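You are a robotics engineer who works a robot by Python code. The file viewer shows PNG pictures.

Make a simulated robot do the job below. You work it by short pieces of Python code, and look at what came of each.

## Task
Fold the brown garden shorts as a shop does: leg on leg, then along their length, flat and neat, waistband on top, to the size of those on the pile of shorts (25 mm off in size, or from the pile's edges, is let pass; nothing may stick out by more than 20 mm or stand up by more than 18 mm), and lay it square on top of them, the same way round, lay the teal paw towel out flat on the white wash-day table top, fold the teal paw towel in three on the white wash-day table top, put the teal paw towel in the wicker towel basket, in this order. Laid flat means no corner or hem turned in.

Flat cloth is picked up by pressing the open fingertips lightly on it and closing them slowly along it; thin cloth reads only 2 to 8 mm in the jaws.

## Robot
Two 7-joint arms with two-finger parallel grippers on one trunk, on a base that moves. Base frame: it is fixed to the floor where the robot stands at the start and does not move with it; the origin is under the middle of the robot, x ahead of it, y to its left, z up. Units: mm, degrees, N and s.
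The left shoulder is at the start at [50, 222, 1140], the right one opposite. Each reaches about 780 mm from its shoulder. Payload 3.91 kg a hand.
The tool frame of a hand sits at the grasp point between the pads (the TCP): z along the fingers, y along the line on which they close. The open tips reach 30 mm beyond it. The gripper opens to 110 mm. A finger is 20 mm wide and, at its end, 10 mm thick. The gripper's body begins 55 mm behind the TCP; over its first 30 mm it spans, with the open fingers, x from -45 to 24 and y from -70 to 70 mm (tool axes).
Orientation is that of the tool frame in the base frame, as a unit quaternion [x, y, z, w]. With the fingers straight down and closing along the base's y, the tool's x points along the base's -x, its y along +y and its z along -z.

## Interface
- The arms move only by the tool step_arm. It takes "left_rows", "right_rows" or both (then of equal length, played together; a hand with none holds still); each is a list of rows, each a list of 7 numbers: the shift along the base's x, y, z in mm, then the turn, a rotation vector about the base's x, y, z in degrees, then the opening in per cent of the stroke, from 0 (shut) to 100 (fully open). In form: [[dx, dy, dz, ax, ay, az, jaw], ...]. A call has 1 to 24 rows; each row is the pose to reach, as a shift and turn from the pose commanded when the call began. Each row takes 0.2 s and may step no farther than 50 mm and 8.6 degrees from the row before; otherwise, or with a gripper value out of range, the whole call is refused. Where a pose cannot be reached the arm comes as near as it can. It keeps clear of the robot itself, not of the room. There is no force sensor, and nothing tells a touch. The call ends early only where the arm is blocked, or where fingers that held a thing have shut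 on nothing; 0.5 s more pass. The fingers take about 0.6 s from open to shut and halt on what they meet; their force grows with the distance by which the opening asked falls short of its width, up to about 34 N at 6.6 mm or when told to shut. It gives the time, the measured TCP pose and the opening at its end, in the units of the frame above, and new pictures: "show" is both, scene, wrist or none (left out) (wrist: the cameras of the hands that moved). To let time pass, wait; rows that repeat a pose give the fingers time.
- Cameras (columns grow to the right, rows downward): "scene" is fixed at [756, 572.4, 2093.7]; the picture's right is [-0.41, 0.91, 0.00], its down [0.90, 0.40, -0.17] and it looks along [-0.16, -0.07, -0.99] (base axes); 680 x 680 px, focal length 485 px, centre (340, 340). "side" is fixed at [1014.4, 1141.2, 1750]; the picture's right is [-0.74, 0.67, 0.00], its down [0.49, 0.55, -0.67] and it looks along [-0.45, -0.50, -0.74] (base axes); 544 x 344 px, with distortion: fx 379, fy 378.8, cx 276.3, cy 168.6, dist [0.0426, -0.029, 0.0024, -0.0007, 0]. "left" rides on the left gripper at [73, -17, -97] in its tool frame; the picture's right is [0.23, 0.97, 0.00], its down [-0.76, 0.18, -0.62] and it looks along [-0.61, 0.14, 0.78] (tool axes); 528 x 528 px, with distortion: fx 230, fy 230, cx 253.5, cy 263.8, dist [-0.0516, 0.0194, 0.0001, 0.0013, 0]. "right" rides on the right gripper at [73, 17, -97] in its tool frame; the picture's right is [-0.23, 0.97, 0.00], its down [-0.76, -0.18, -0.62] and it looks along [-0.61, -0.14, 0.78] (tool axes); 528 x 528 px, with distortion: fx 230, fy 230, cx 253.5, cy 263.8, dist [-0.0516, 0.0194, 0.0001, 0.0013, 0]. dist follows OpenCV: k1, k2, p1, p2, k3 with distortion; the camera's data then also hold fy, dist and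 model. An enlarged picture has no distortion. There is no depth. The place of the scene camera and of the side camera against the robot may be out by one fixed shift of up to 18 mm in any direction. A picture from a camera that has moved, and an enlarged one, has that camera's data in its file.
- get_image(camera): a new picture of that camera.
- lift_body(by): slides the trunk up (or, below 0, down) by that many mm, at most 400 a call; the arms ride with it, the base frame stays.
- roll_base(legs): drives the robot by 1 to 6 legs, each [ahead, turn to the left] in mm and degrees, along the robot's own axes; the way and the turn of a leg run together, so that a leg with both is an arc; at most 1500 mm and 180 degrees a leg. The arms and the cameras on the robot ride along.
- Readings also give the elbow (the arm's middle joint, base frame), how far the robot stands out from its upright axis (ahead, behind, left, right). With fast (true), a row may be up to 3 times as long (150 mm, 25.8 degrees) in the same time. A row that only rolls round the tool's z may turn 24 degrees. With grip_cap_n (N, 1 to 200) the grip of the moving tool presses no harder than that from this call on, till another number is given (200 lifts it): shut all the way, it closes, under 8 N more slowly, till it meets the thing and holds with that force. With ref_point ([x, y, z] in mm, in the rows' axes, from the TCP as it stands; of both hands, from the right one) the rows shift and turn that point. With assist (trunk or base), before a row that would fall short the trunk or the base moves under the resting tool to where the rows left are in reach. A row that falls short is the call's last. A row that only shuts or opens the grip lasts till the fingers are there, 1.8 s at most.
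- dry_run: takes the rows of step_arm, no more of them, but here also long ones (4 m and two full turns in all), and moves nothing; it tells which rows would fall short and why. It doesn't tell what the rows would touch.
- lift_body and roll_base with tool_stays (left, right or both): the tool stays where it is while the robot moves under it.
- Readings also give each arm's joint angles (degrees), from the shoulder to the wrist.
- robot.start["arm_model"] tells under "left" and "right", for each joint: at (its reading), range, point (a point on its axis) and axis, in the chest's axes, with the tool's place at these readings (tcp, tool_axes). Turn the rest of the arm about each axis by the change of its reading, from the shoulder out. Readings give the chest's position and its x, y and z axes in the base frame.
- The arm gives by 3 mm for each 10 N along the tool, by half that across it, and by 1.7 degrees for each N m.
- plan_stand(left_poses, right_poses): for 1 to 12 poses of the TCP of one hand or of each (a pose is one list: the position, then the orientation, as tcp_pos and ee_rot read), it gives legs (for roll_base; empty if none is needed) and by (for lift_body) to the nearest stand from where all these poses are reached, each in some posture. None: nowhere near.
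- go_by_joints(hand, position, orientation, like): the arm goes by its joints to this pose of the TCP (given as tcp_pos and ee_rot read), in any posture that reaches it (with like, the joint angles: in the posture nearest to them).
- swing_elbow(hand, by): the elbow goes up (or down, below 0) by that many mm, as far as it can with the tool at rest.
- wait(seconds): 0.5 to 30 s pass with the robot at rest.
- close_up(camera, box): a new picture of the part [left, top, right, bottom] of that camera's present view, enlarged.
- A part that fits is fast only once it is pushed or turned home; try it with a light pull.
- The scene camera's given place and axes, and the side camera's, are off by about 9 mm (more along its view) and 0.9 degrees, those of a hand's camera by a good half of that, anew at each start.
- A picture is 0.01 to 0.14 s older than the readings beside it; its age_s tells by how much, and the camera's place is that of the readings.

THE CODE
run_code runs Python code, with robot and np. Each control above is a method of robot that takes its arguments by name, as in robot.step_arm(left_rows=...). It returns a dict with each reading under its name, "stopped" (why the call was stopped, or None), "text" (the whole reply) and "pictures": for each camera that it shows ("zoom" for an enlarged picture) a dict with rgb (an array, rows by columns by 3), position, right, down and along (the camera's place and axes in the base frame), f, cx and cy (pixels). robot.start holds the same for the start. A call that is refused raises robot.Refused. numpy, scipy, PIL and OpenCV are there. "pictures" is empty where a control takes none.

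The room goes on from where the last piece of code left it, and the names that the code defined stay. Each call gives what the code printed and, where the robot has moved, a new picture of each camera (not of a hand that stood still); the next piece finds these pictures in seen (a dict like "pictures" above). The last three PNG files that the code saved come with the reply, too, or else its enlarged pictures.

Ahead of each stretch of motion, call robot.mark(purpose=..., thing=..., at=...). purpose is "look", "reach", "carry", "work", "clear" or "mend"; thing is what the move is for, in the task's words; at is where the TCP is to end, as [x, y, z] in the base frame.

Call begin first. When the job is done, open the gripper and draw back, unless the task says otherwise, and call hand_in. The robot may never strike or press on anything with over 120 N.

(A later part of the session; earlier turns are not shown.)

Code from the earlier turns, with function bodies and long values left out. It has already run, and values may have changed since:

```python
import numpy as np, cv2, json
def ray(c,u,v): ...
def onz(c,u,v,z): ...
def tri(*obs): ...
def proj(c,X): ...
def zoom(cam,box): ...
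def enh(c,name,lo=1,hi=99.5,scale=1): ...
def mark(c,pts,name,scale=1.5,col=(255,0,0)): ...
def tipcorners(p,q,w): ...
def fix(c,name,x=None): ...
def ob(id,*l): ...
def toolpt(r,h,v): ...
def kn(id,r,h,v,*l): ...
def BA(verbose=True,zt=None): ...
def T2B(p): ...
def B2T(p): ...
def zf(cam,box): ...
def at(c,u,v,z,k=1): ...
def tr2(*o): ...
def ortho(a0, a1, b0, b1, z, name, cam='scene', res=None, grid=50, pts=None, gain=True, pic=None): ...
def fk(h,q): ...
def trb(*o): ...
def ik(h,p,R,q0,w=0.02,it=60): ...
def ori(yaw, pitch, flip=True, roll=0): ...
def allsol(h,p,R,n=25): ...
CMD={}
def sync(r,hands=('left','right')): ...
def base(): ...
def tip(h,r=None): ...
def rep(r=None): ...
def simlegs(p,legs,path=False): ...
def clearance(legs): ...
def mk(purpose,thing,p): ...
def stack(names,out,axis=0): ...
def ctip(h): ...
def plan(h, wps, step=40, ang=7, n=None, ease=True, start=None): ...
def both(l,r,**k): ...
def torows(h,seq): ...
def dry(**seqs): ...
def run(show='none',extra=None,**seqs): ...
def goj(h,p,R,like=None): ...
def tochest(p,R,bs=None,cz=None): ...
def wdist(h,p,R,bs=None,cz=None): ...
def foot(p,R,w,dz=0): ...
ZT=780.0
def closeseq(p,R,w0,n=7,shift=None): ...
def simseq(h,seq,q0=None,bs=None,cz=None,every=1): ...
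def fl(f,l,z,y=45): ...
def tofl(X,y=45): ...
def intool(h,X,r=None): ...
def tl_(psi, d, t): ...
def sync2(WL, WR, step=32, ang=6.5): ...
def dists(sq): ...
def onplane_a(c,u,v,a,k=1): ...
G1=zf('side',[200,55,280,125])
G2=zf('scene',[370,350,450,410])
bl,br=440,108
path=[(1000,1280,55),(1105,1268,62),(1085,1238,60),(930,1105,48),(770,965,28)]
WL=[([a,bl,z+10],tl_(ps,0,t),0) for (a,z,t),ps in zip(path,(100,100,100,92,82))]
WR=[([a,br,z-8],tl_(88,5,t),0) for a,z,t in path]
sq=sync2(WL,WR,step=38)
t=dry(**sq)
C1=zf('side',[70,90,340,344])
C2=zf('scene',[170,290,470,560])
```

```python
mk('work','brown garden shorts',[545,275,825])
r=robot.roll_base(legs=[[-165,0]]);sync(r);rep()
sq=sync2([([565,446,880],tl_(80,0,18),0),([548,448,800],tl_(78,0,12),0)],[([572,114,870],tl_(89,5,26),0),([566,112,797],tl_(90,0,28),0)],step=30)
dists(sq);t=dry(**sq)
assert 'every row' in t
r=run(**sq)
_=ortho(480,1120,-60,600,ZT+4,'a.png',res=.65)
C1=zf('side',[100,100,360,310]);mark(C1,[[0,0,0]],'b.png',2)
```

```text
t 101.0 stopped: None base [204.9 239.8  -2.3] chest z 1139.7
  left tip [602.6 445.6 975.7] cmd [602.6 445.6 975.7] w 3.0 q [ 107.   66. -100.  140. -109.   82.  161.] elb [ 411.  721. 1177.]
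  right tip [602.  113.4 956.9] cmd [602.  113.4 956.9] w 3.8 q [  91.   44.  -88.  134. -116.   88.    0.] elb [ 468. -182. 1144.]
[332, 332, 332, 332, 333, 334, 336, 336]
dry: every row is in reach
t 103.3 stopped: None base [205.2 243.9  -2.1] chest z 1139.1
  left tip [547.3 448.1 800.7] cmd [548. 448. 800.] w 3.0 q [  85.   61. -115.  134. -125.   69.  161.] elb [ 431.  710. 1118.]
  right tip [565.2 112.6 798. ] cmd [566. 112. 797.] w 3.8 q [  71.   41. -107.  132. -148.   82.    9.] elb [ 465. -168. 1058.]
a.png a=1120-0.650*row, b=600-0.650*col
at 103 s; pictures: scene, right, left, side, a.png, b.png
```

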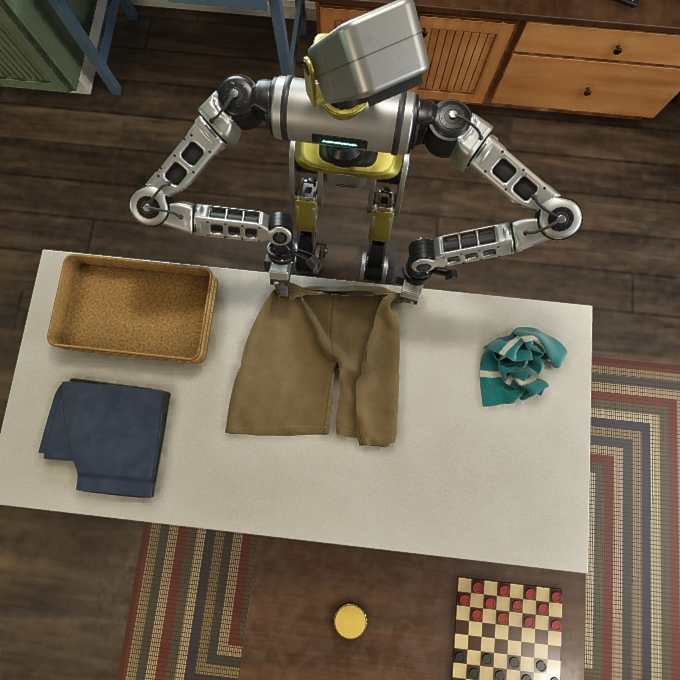

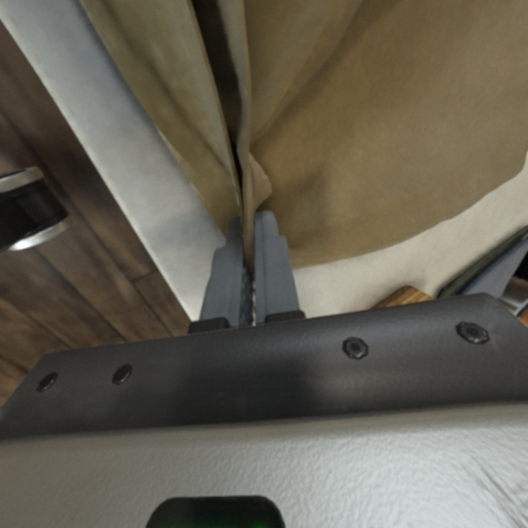

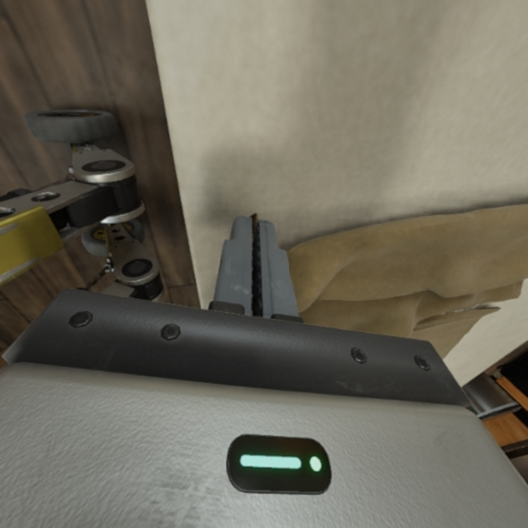

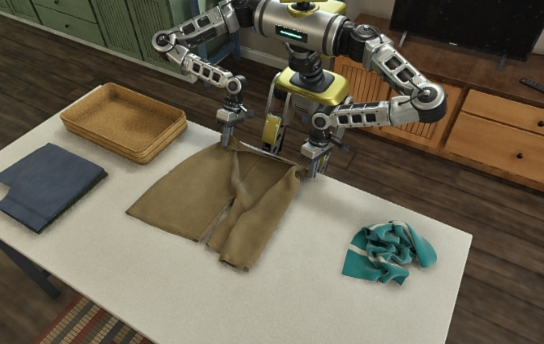

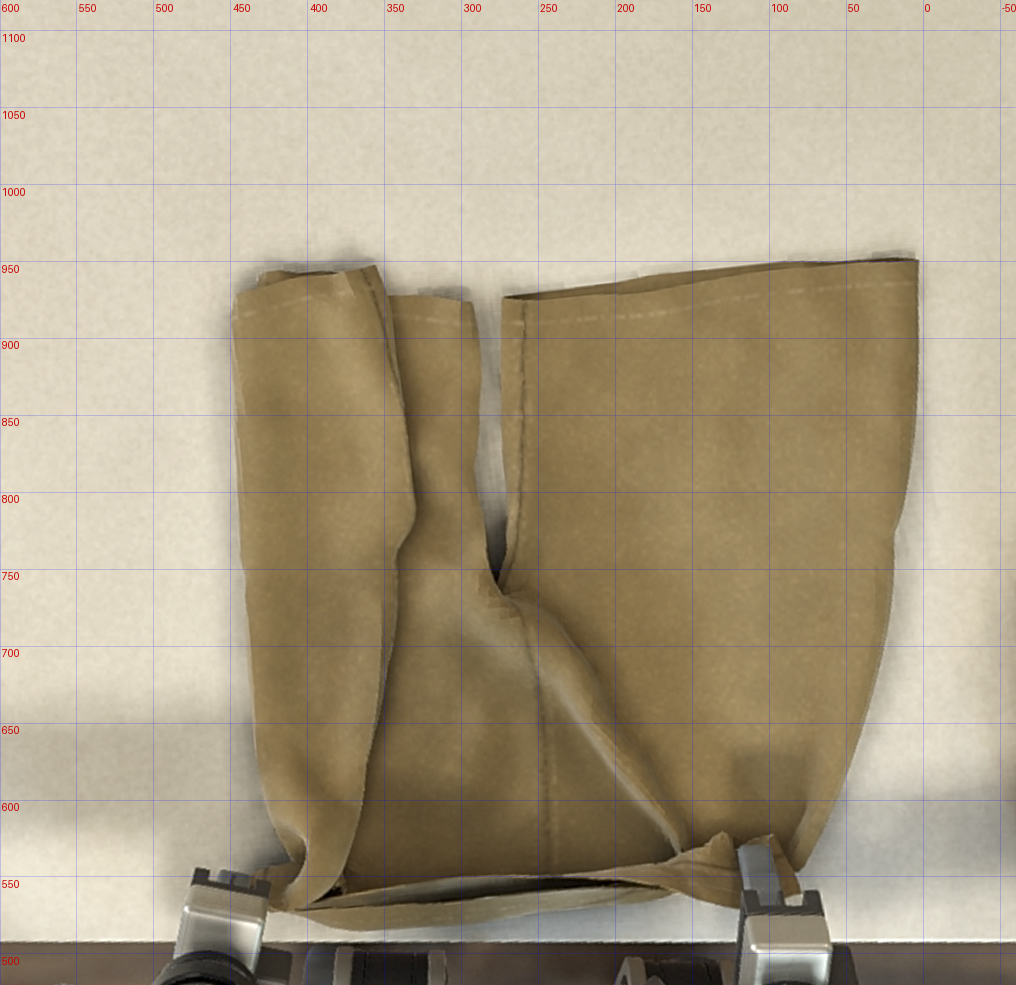

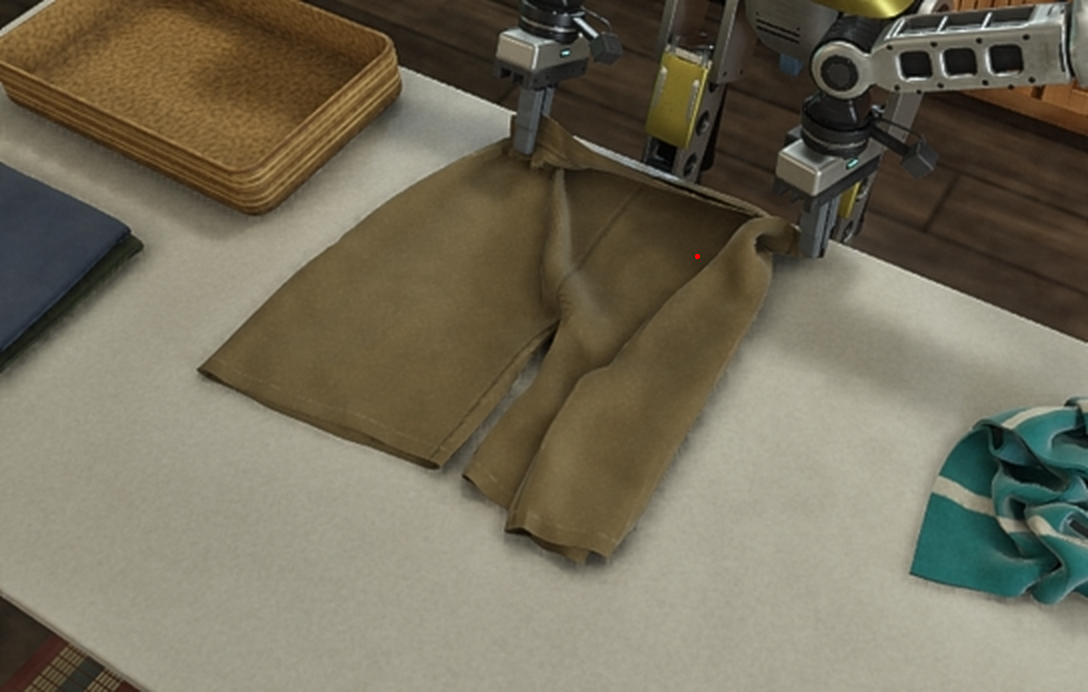

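```python
p=ctip('left');R=CMD['left'][1]
sl=[(p,R,14),(p+[0,3,2],R,30)]
sl+=plan('left',[([546,462,835],tl_(66,0,10),38),([535,470,885],ori(0,0),40)],start=sl[-1],step=25,ang=7.5)
sr=plan('right',[([562,106,793],tl_(90,0,58),0)],n=len(sl))
t=dry(left=sl,right=sr)
assert 'every row' in t
mk('mend','brown garden shorts',[535,470,915])
r=run(left=sl,right=sr)
_=ortho(480,1000,-20,560,ZT+4,'a.png',res=.55)
C1=zf('side',[195,125,335,225]);mark(C1,[[0,0,0]],'b.png',2)
```

```text
dry: right hand would fall short: row 10, 11, 12, 13, 14, 15 (row 10: joint 3, 5 at its end (1 is at the shoulder); short by 5.0 mm and 4.0 degrees; another posture of the arm reaches the last pose; with assist the robot looks for a place from which the rows are in reach)
Traceback (most recent call last):
  File "code45", line 7, in <module>
    assert 'every row' in t
           ^^^^^^^^^^^^^^^^
AssertionError
at 103 s; pictures: scene, side
```

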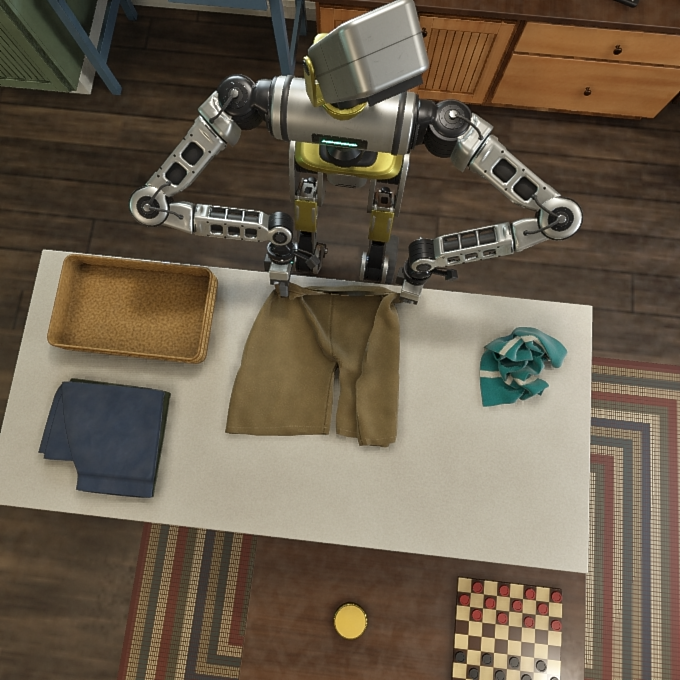

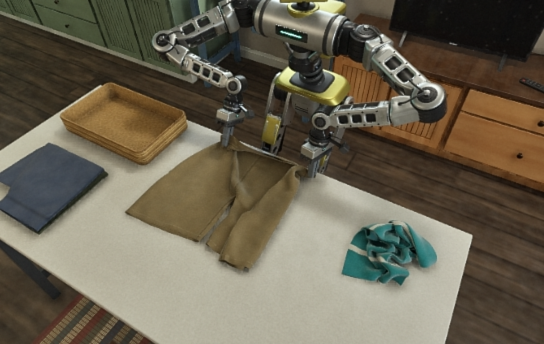

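```python
sr=plan('right',[([562,106,793],tl_(90,8,43),0)],n=len(sl))
t=dry(left=sl,right=sr)
assert 'every row' in t
mk('mend','brown garden shorts',[535,470,915])
r=run(left=sl,right=sr)
_=ortho(480,1000,-20,560,ZT+4,'a.png',res=.55)
C1=zf('side',[195,125,335,225]);mark(C1,[[0,0,0]],'b.png',2)
```

```text
dry: right hand would fall short: row 12, 13, 14, 15 (row 12: joint 3, 5 at its end (1 is at the shoulder); short by 4.0 mm and 2.0 degrees; another posture of the arm reaches the last pose; with assist the robot looks for a place from which the rows are in reach)
Traceback (most recent call last):
  File "code46", line 4, in <module>
    assert 'every row' in t
           ^^^^^^^^^^^^^^^^
AssertionError
at 103 s; pictures: scene, side
```

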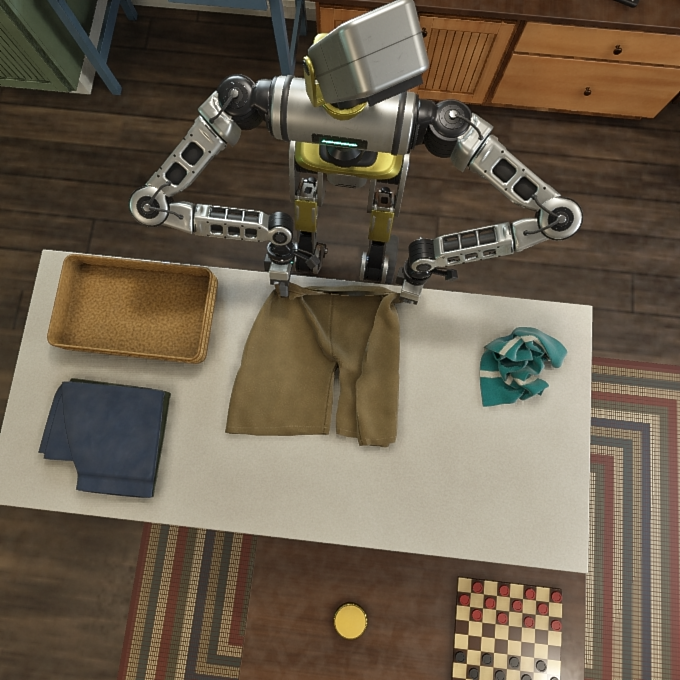

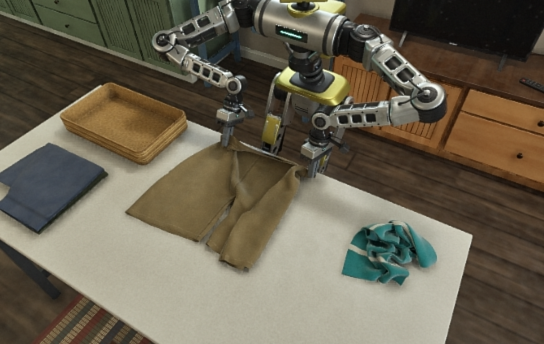

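```python
t=dry(left=sl)
assert 'every row' in t
mk('mend','brown garden shorts',[535,470,915])
r=run(left=sl)
_=ortho(480,1000,-20,560,ZT+4,'a.png',res=.55)
C1=zf('side',[195,125,335,225]);mark(C1,[[0,0,0]],'b.png',2)
```

```text
dry: every row is in reach
t 107.2 stopped: None base [205.2 243.8  -2.1] chest z 1140.3
  left tip [534.6 470.2 884.6] cmd [535. 470. 885.] w 38.9 q [ 103.   66. -112.  133.  -94.   79.   68.] elb [ 408.  724. 1163.]
  right tip [565.4 112.2 797.5] cmd [566. 112. 797.] w 3.8 q [  71.   41. -107.  131. -149.   82.    9.] elb [ 465. -168. 1058.]
a.png a=1000-0.550*row, b=560-0.550*col
at 107 s; pictures: scene, left, side, a.png, b.png
```

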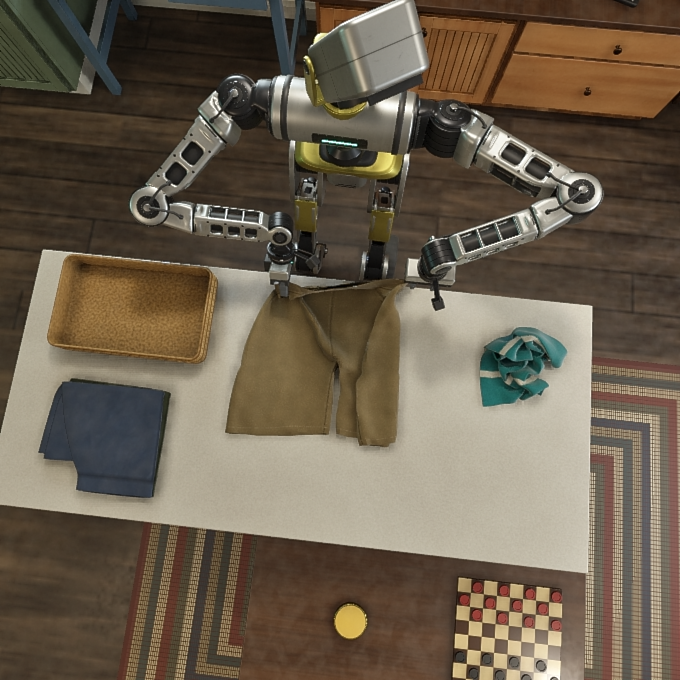

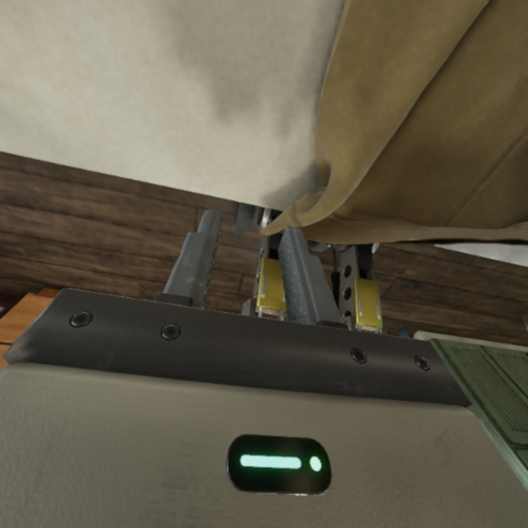

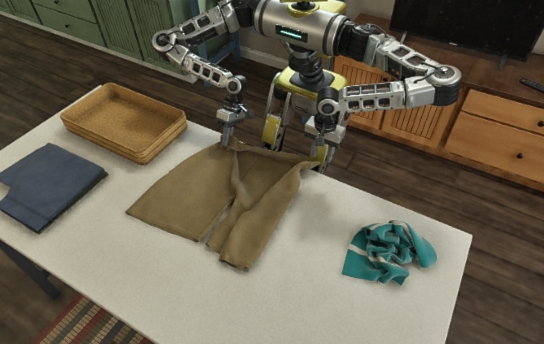

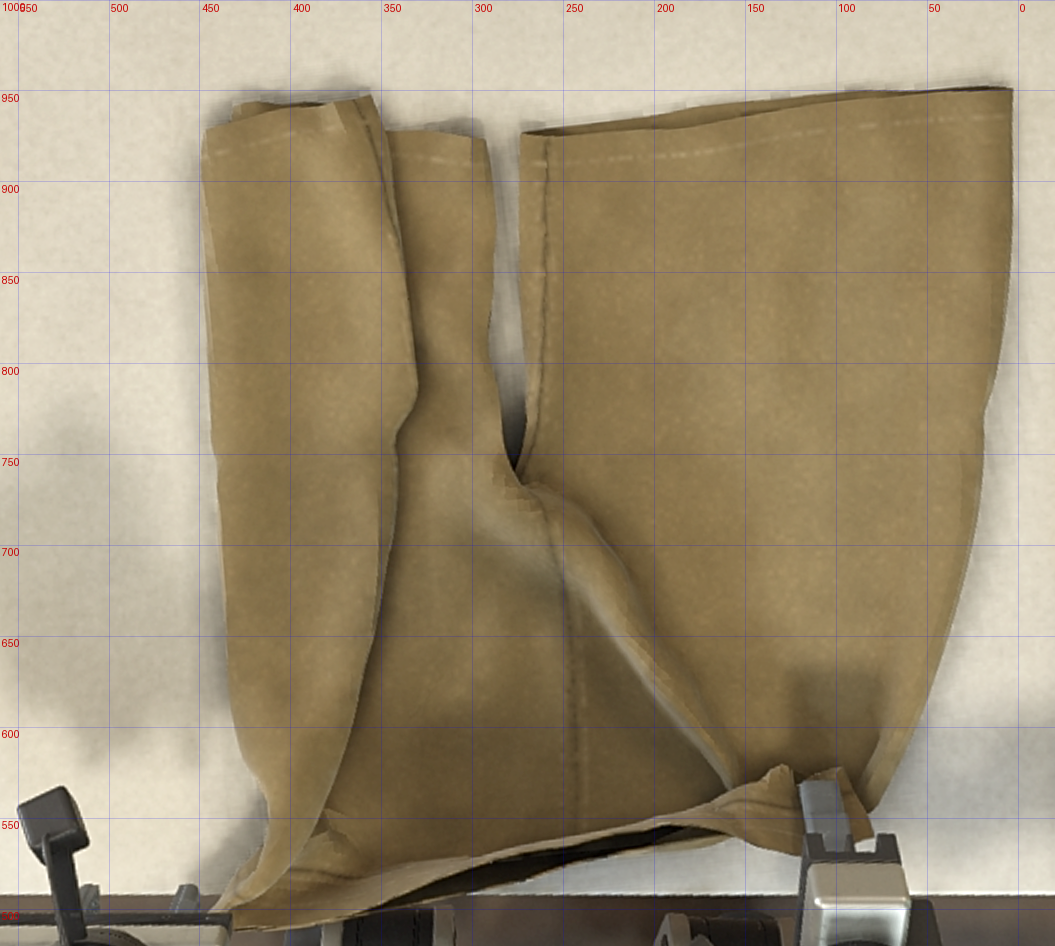

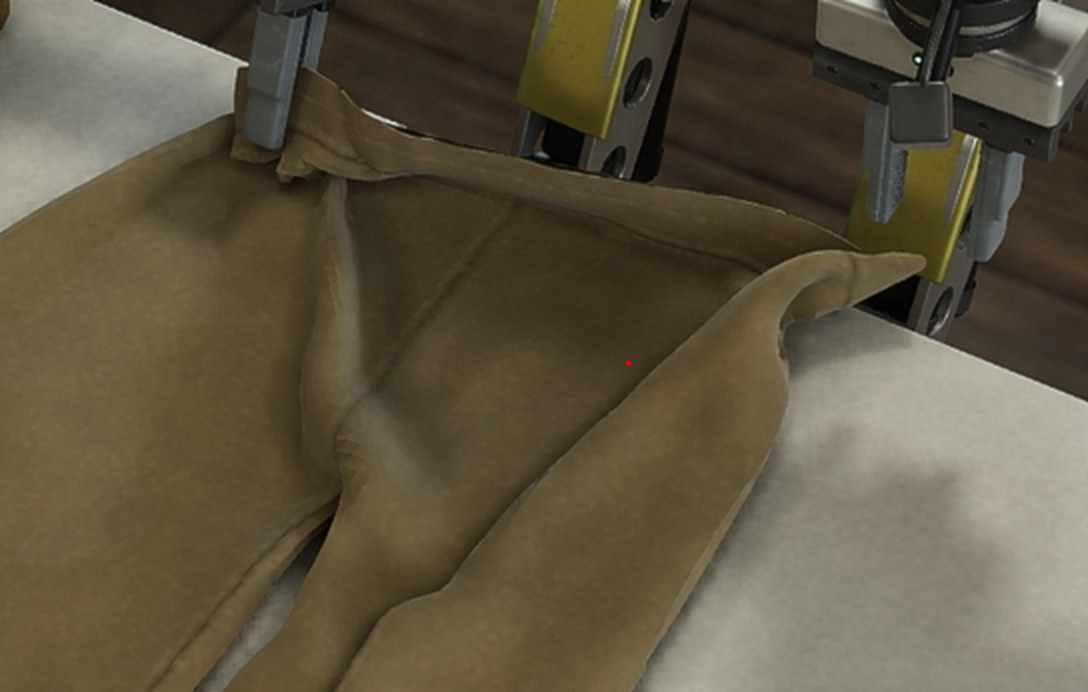

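```python
H=zf('left',[240,160,350,270]);enh(H,'a.png',scale=1.6)
S=zf('side',[280,145,330,185]);enh(S,'b.png',scale=1.6)
S2=zf('side',[200,235,270,280]);enh(S2,'c1.png',scale=1.6)
S3=zf('scene',[335,405,405,455]);enh(S3,'c2.png',scale=1.28)
stack(['c1.png','c2.png'],'c.png')
```

```text
at 107 s; pictures: a.png, b.png, c.png
```

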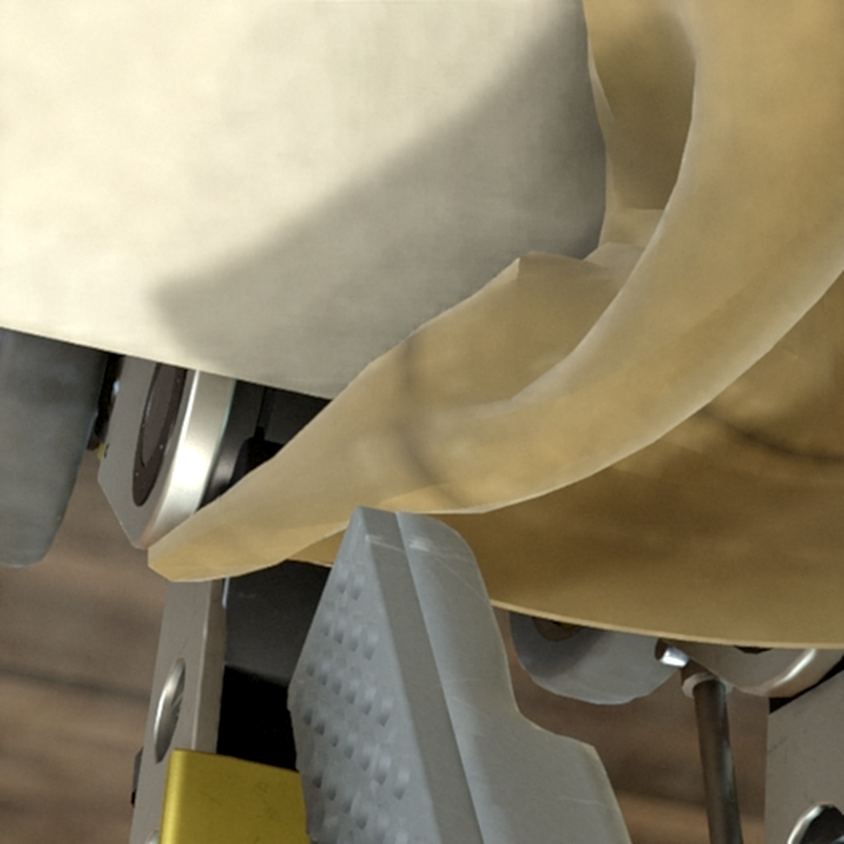

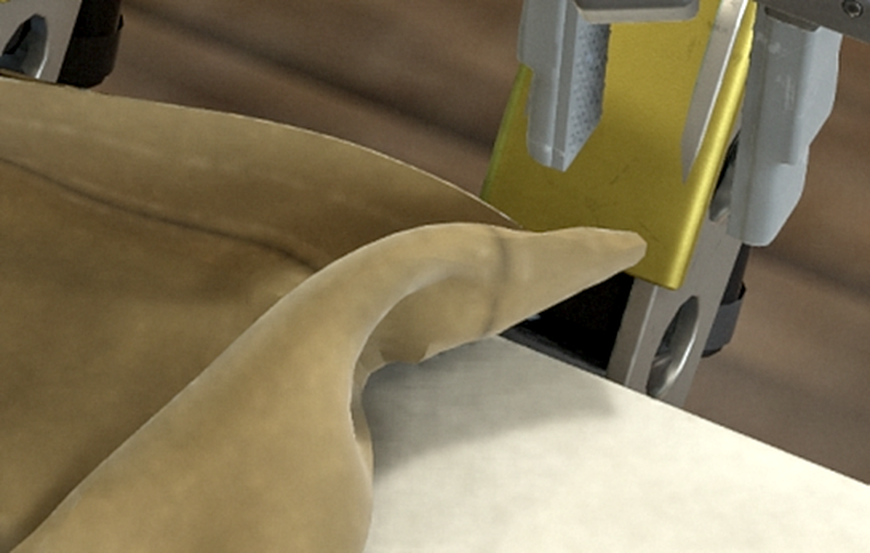

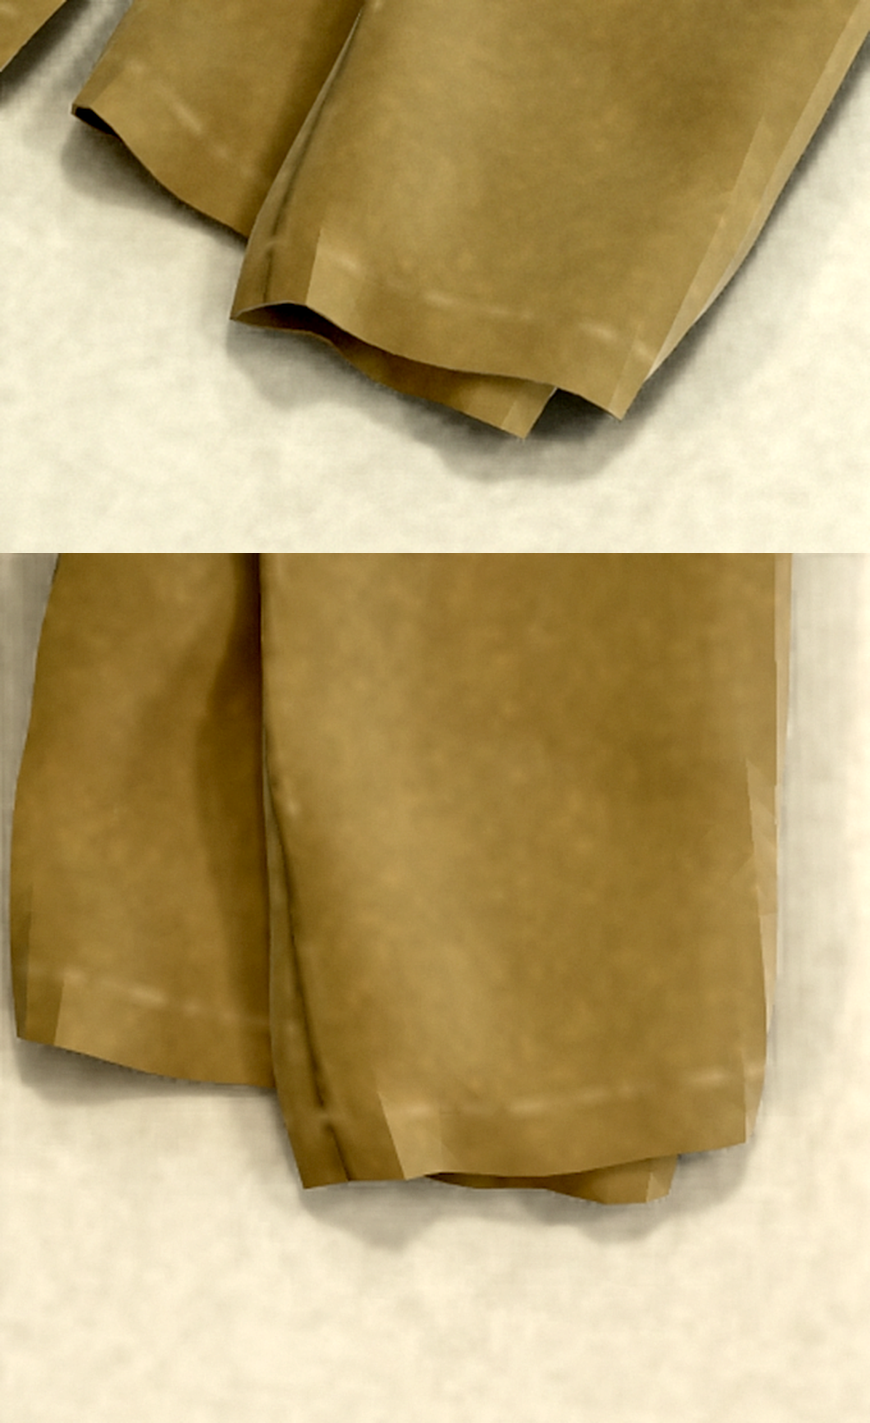

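```python
print('tip',tr2((H,150,560,1.6),(S,645,248,1.6)))
print('bandline low',tr2((H,412,335,1.6),(S,482,338,1.6)),'mid',tr2((H,405,425,1.6),(S,503,265,1.6)),'top',tr2((H,450,490,1.6),(S,490,227,1.6)))
print('kink',tr2((H,520,256,1.6),(S,420,362,1.6)))
print('hem corner',tr2((S2,231,319,1.6),(S3,303,1188-553,1.28)),'hem ridge',tr2((S2,308,305,1.6),(S3,405,1178-553,1.28)),'inner',tr2((S2,72,108,1.6),(S3,18,1036-553,1.28)),'fold',tr2((S2,622,419,1.6),(S3,745,1142-553,1.28)))
_=ortho(460,600,330,500,810,'a.png',res=.2,grid=20)
```

```text
tip (array([495.1, 453.9, 818. ]), [1.2, 1.2])
bandline low (array([522.3, 424.6, 795. ]), [1.2, 1.2]) mid (array([522. , 429. , 822.6]), [1.8, 1.8]) top (array([517.7, 422.8, 828.6]), [1.7, 1.7])
kink (array([534.5, 413.7, 791.9]), [1.1, 1.1])
hem corner (array([947.9, 356. , 785.5]), [0.2, 0.2]) hem ridge (array([943., 376., 802.]), [0.1, 0.1]) inner (array([923.2, 293.5, 790. ]), [0.1, 0.1]) fold (array([927.7, 447.1, 790. ]), [1.3, 1.3])
a.png a=600-0.200*row, b=500-0.200*col
at 107 s; pictures: a.png
```

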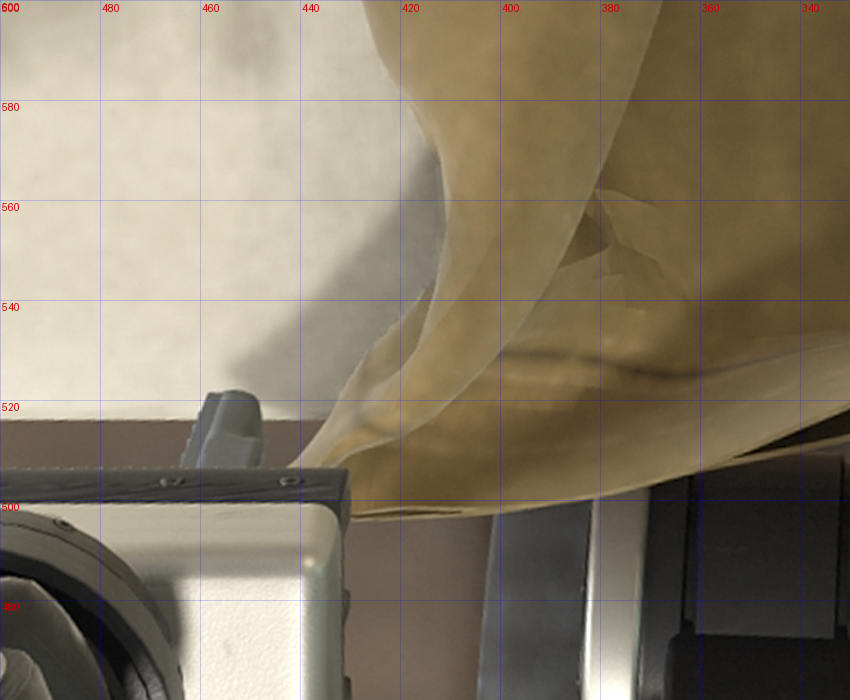

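```python
RL_=ori(-50,0);GL=np.array([508,437,803.])
sl=plan('left',[(GL+[2,2,48],ori(-42,0),36),(GL+[0,0,30],RL_,36),(GL,RL_,36)],step=20,ang=7.5)
t=dry(left=sl)
assert 'every row' in t
mk('reach','brown garden shorts',GL+[0,0,30])
r=run(left=sl)
H=zf('left',[150,130,370,350]);mark(H,[[0,0,0]],'a.png',1.5)
S=zf('side',[275,135,345,185]);mark(S,[[0,0,0]],'b.png',1.6)
```

```text
dry: every row is in reach
t 110.0 stopped: None base [205.2 243.9  -2.1] chest z 1139.7
  left tip [507.6 436.8 802.6] cmd [508. 437. 803.] w 35.9 q [  92.   57. -121.  133. -110.   68.   32.] elb [ 451.  696. 1136.]
  right tip [565.3 112.3 797.4] cmd [566. 112. 797.] w 3.8 q [  71.   41. -107.  132. -148.   82.    9.] elb [ 464. -169. 1058.]
at 110 s; pictures: scene, left, side, a.png, b.png
```

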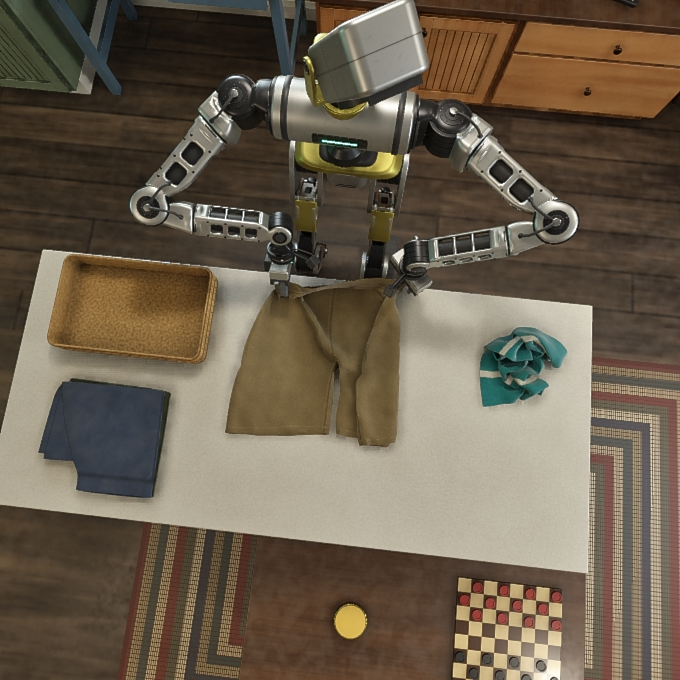

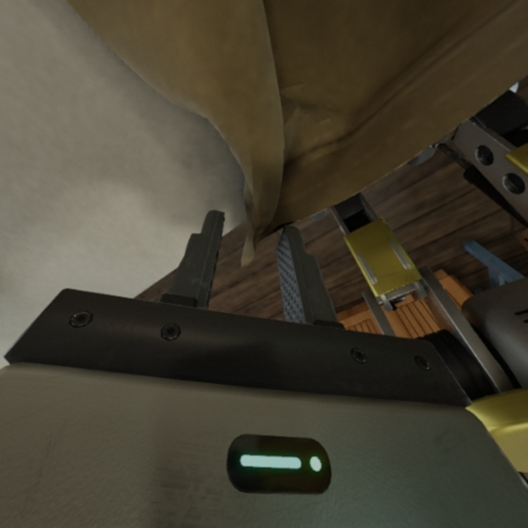

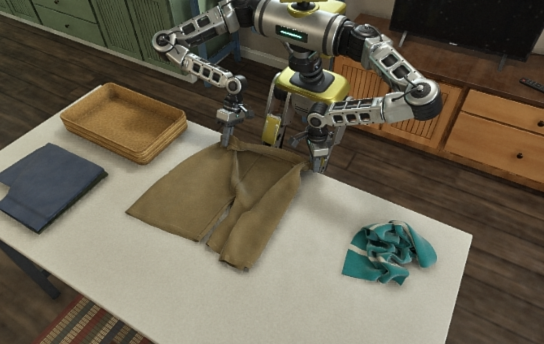

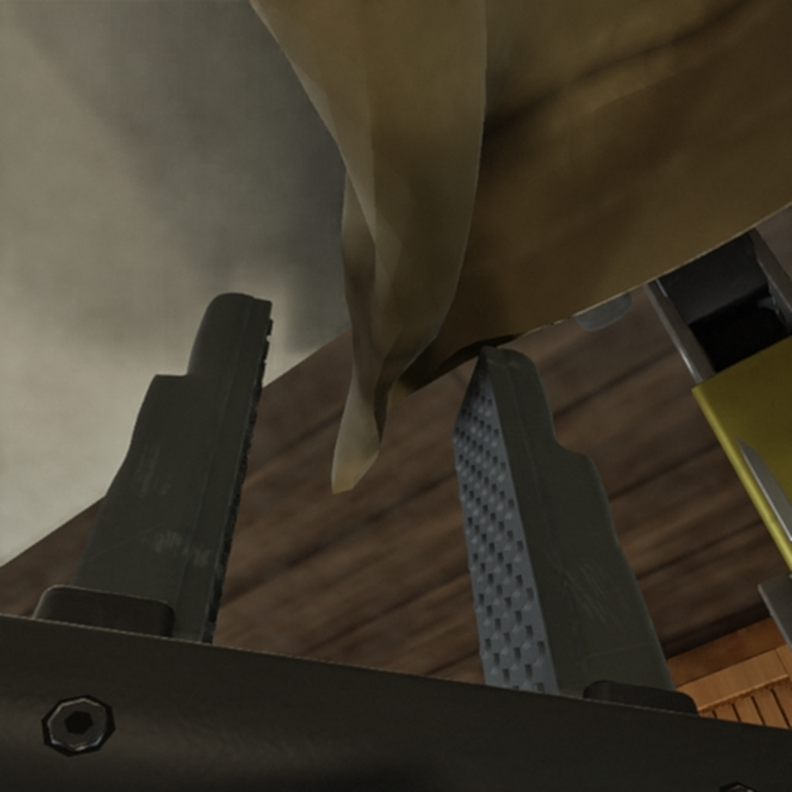

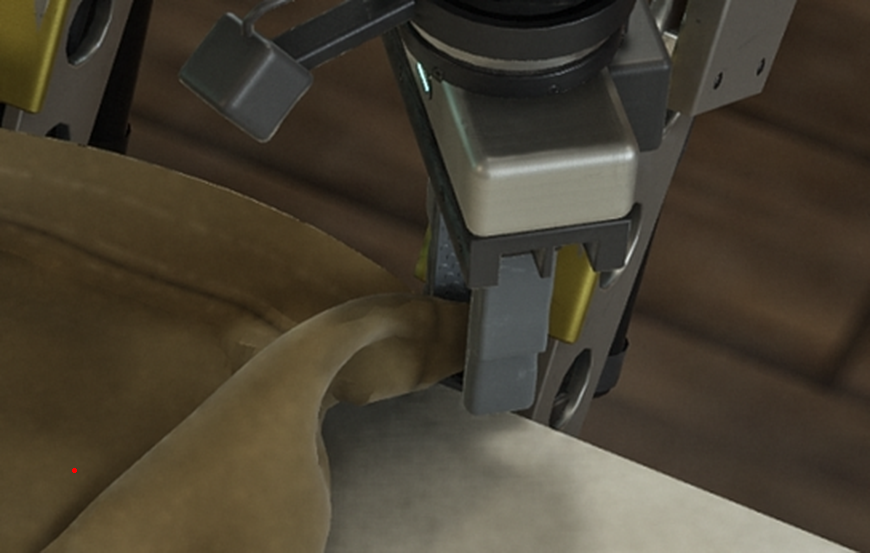

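```python
r=run(left=closeseq(GL,RL_,36,3))
sq=sync2([([500,448,803],ori(-45,0),0)],[([526,103,794],tl_(90,15,22),0)],step=12)
t=dry(**sq)
assert 'every row' in t and r['left_grip_width']>2
mk('work','brown garden shorts',[500,448,833])
r=run(**sq)
_=ortho(440,1000,-20,560,ZT+4,'a.png',res=.55)
C1=zf('side',[195,115,335,215]);mark(C1,[[0,0,0]],'b.png',2)
```

```text
t 116.9 stopped: None base [205.2 243.9  -2.1] chest z 1139.7
  left tip [507.9 437.5 802.8] cmd [508. 437. 803.] w 3.8 q [  92.   57. -121.  133. -110.   68.   32.] elb [ 450.  696. 1136.]
  right tip [565.3 112.3 797.5] cmd [566. 112. 797.] w 3.8 q [  71.   41. -107.  132. -148.   82.    9.] elb [ 464. -169. 1058.]
dry: every row is in reach
t 118.2 stopped: None base [205.2 243.8  -2.1] chest z 1139.7
  left tip [500.1 447.4 802.5] cmd [500. 448. 803.] w 4.3 q [  92.   60. -121.  135. -112.   69.   36.] elb [ 437.  707. 1134.]
  right tip [524.8 103.9 793.9] cmd [526. 103. 794.] w 3.8 q [  70.   49. -107.  137. -145.   75.    6.] elb [ 436. -198. 1062.]
a.png a=1000-0.550*row, b=560-0.550*col
at 118 s; pictures: scene, right, left, side, a.png, b.png
```

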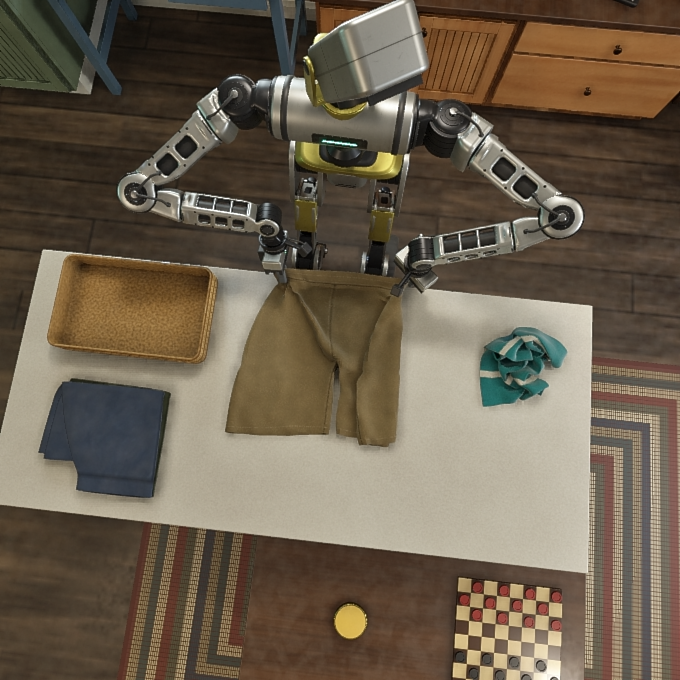

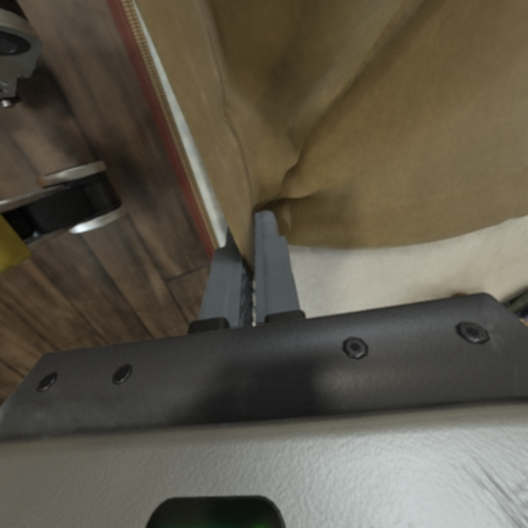

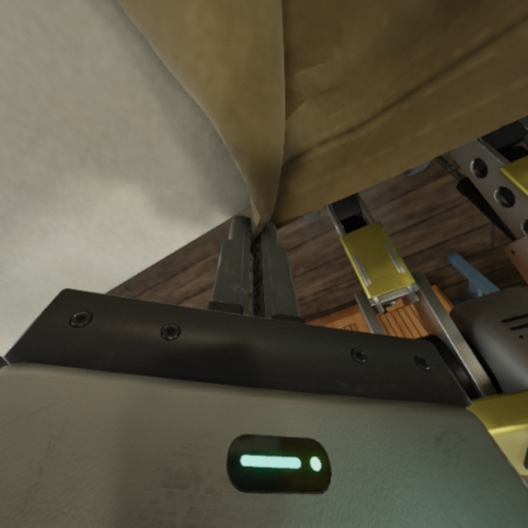

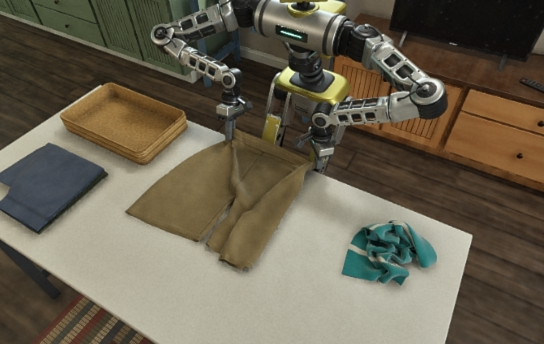

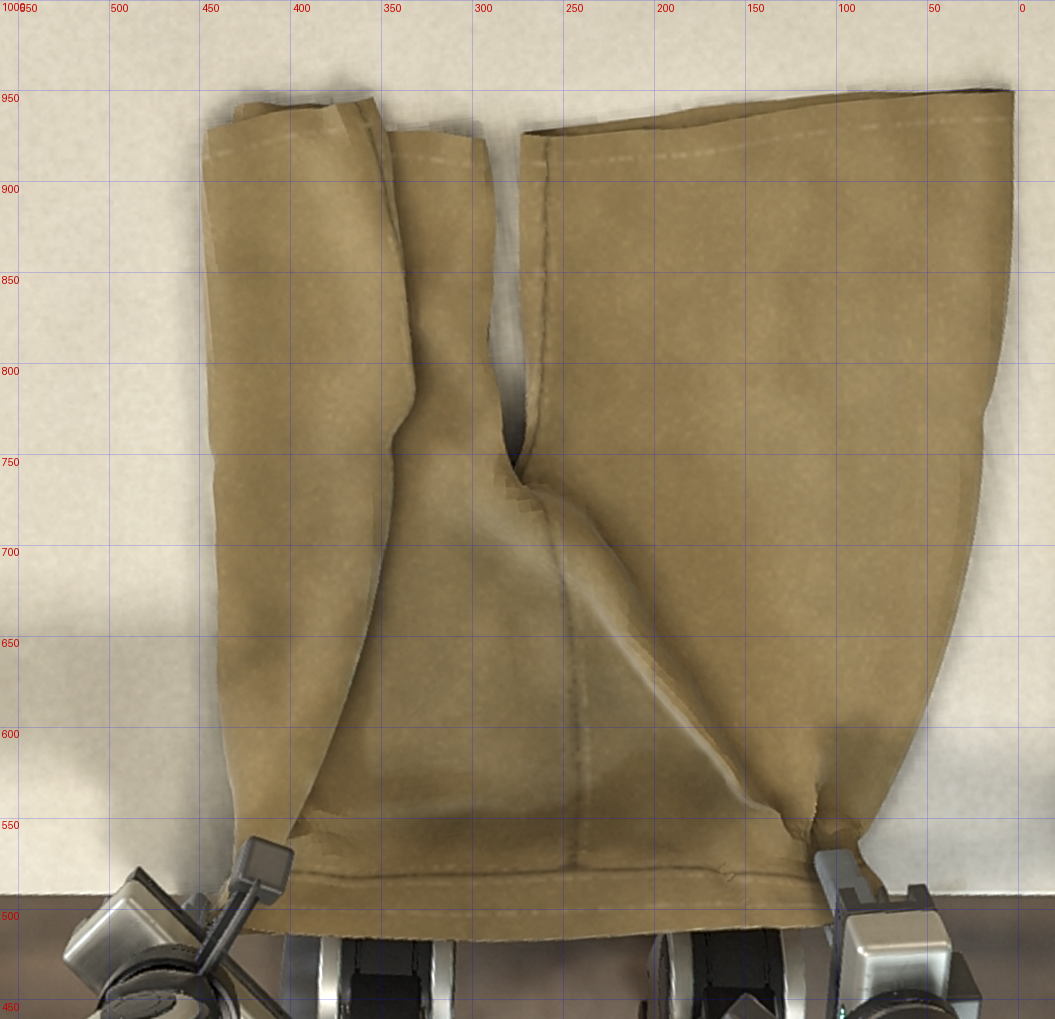

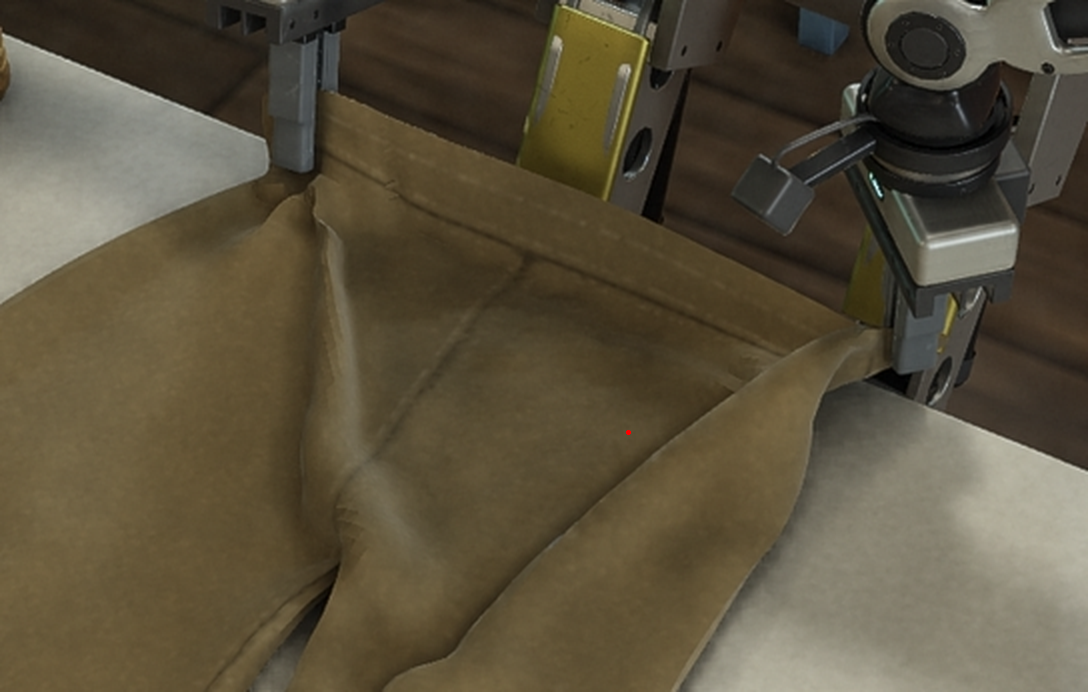

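```python
p=ctip('right');R=CMD['right'][1]
sr=[(p+[0,0,2],R,14),(p+[0,-4,5],R,26)]
sr+=plan('right',[([522,62,812],tl_(84,15,20),30),([580,35,875],tl_(60,10,18),36),([825,12,870],ori(0,25),40)],start=sr[-1],step=36,ang=7.5)
t=dry(right=sr)
assert 'every row' in t
mk('reach','brown garden shorts',[918,8,812])
r=run(right=sr)
r=robot.roll_base(legs=[[80,5]],tool_stays='left');sync(r);rep()
_=ortho(440,1000,-80,520,ZT+4,'a.png',res=.6)
H=zf('right',[130,100,370,340]);mark(H,[[0,0,0]],'b.png',1.5)
```

```text
dry: every row is in reach
t 122.0 stopped: None base [205.2 243.9  -2.1] chest z 1139.5
  left tip [500.5 447.8 802.8] cmd [500. 448. 803.] w 3.8 q [  92.   60. -121.  135. -112.   69.   36.] elb [ 438.  706. 1134.]
  right tip [825.1  12.8 869.4] cmd [825.  12. 870.] w 40.0 q [  79.   35.  -86.   74. -114.   66.   41.] elb [ 492. -145. 1093.]
t 124.2 stopped: None base [268.6 244.8   1.6] chest z 1139.5
  left tip [501.7 447.4 802.7] cmd [501.7 447.4 802.7] w 3.8 q [  88.   59. -122.  143. -119.   71.   43.] elb [ 473.  716. 1124.]
  right tip [899.2  52.  869.5] cmd [899.2  52.  869.5] w 40.0 q [  79.   35.  -86.   75. -114.   66.   41.] elb [ 577. -127. 1093.]
a.png a=1000-0.600*row, b=520-0.600*col
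at 124 s; pictures: scene, right, side, a.png, b.png
```

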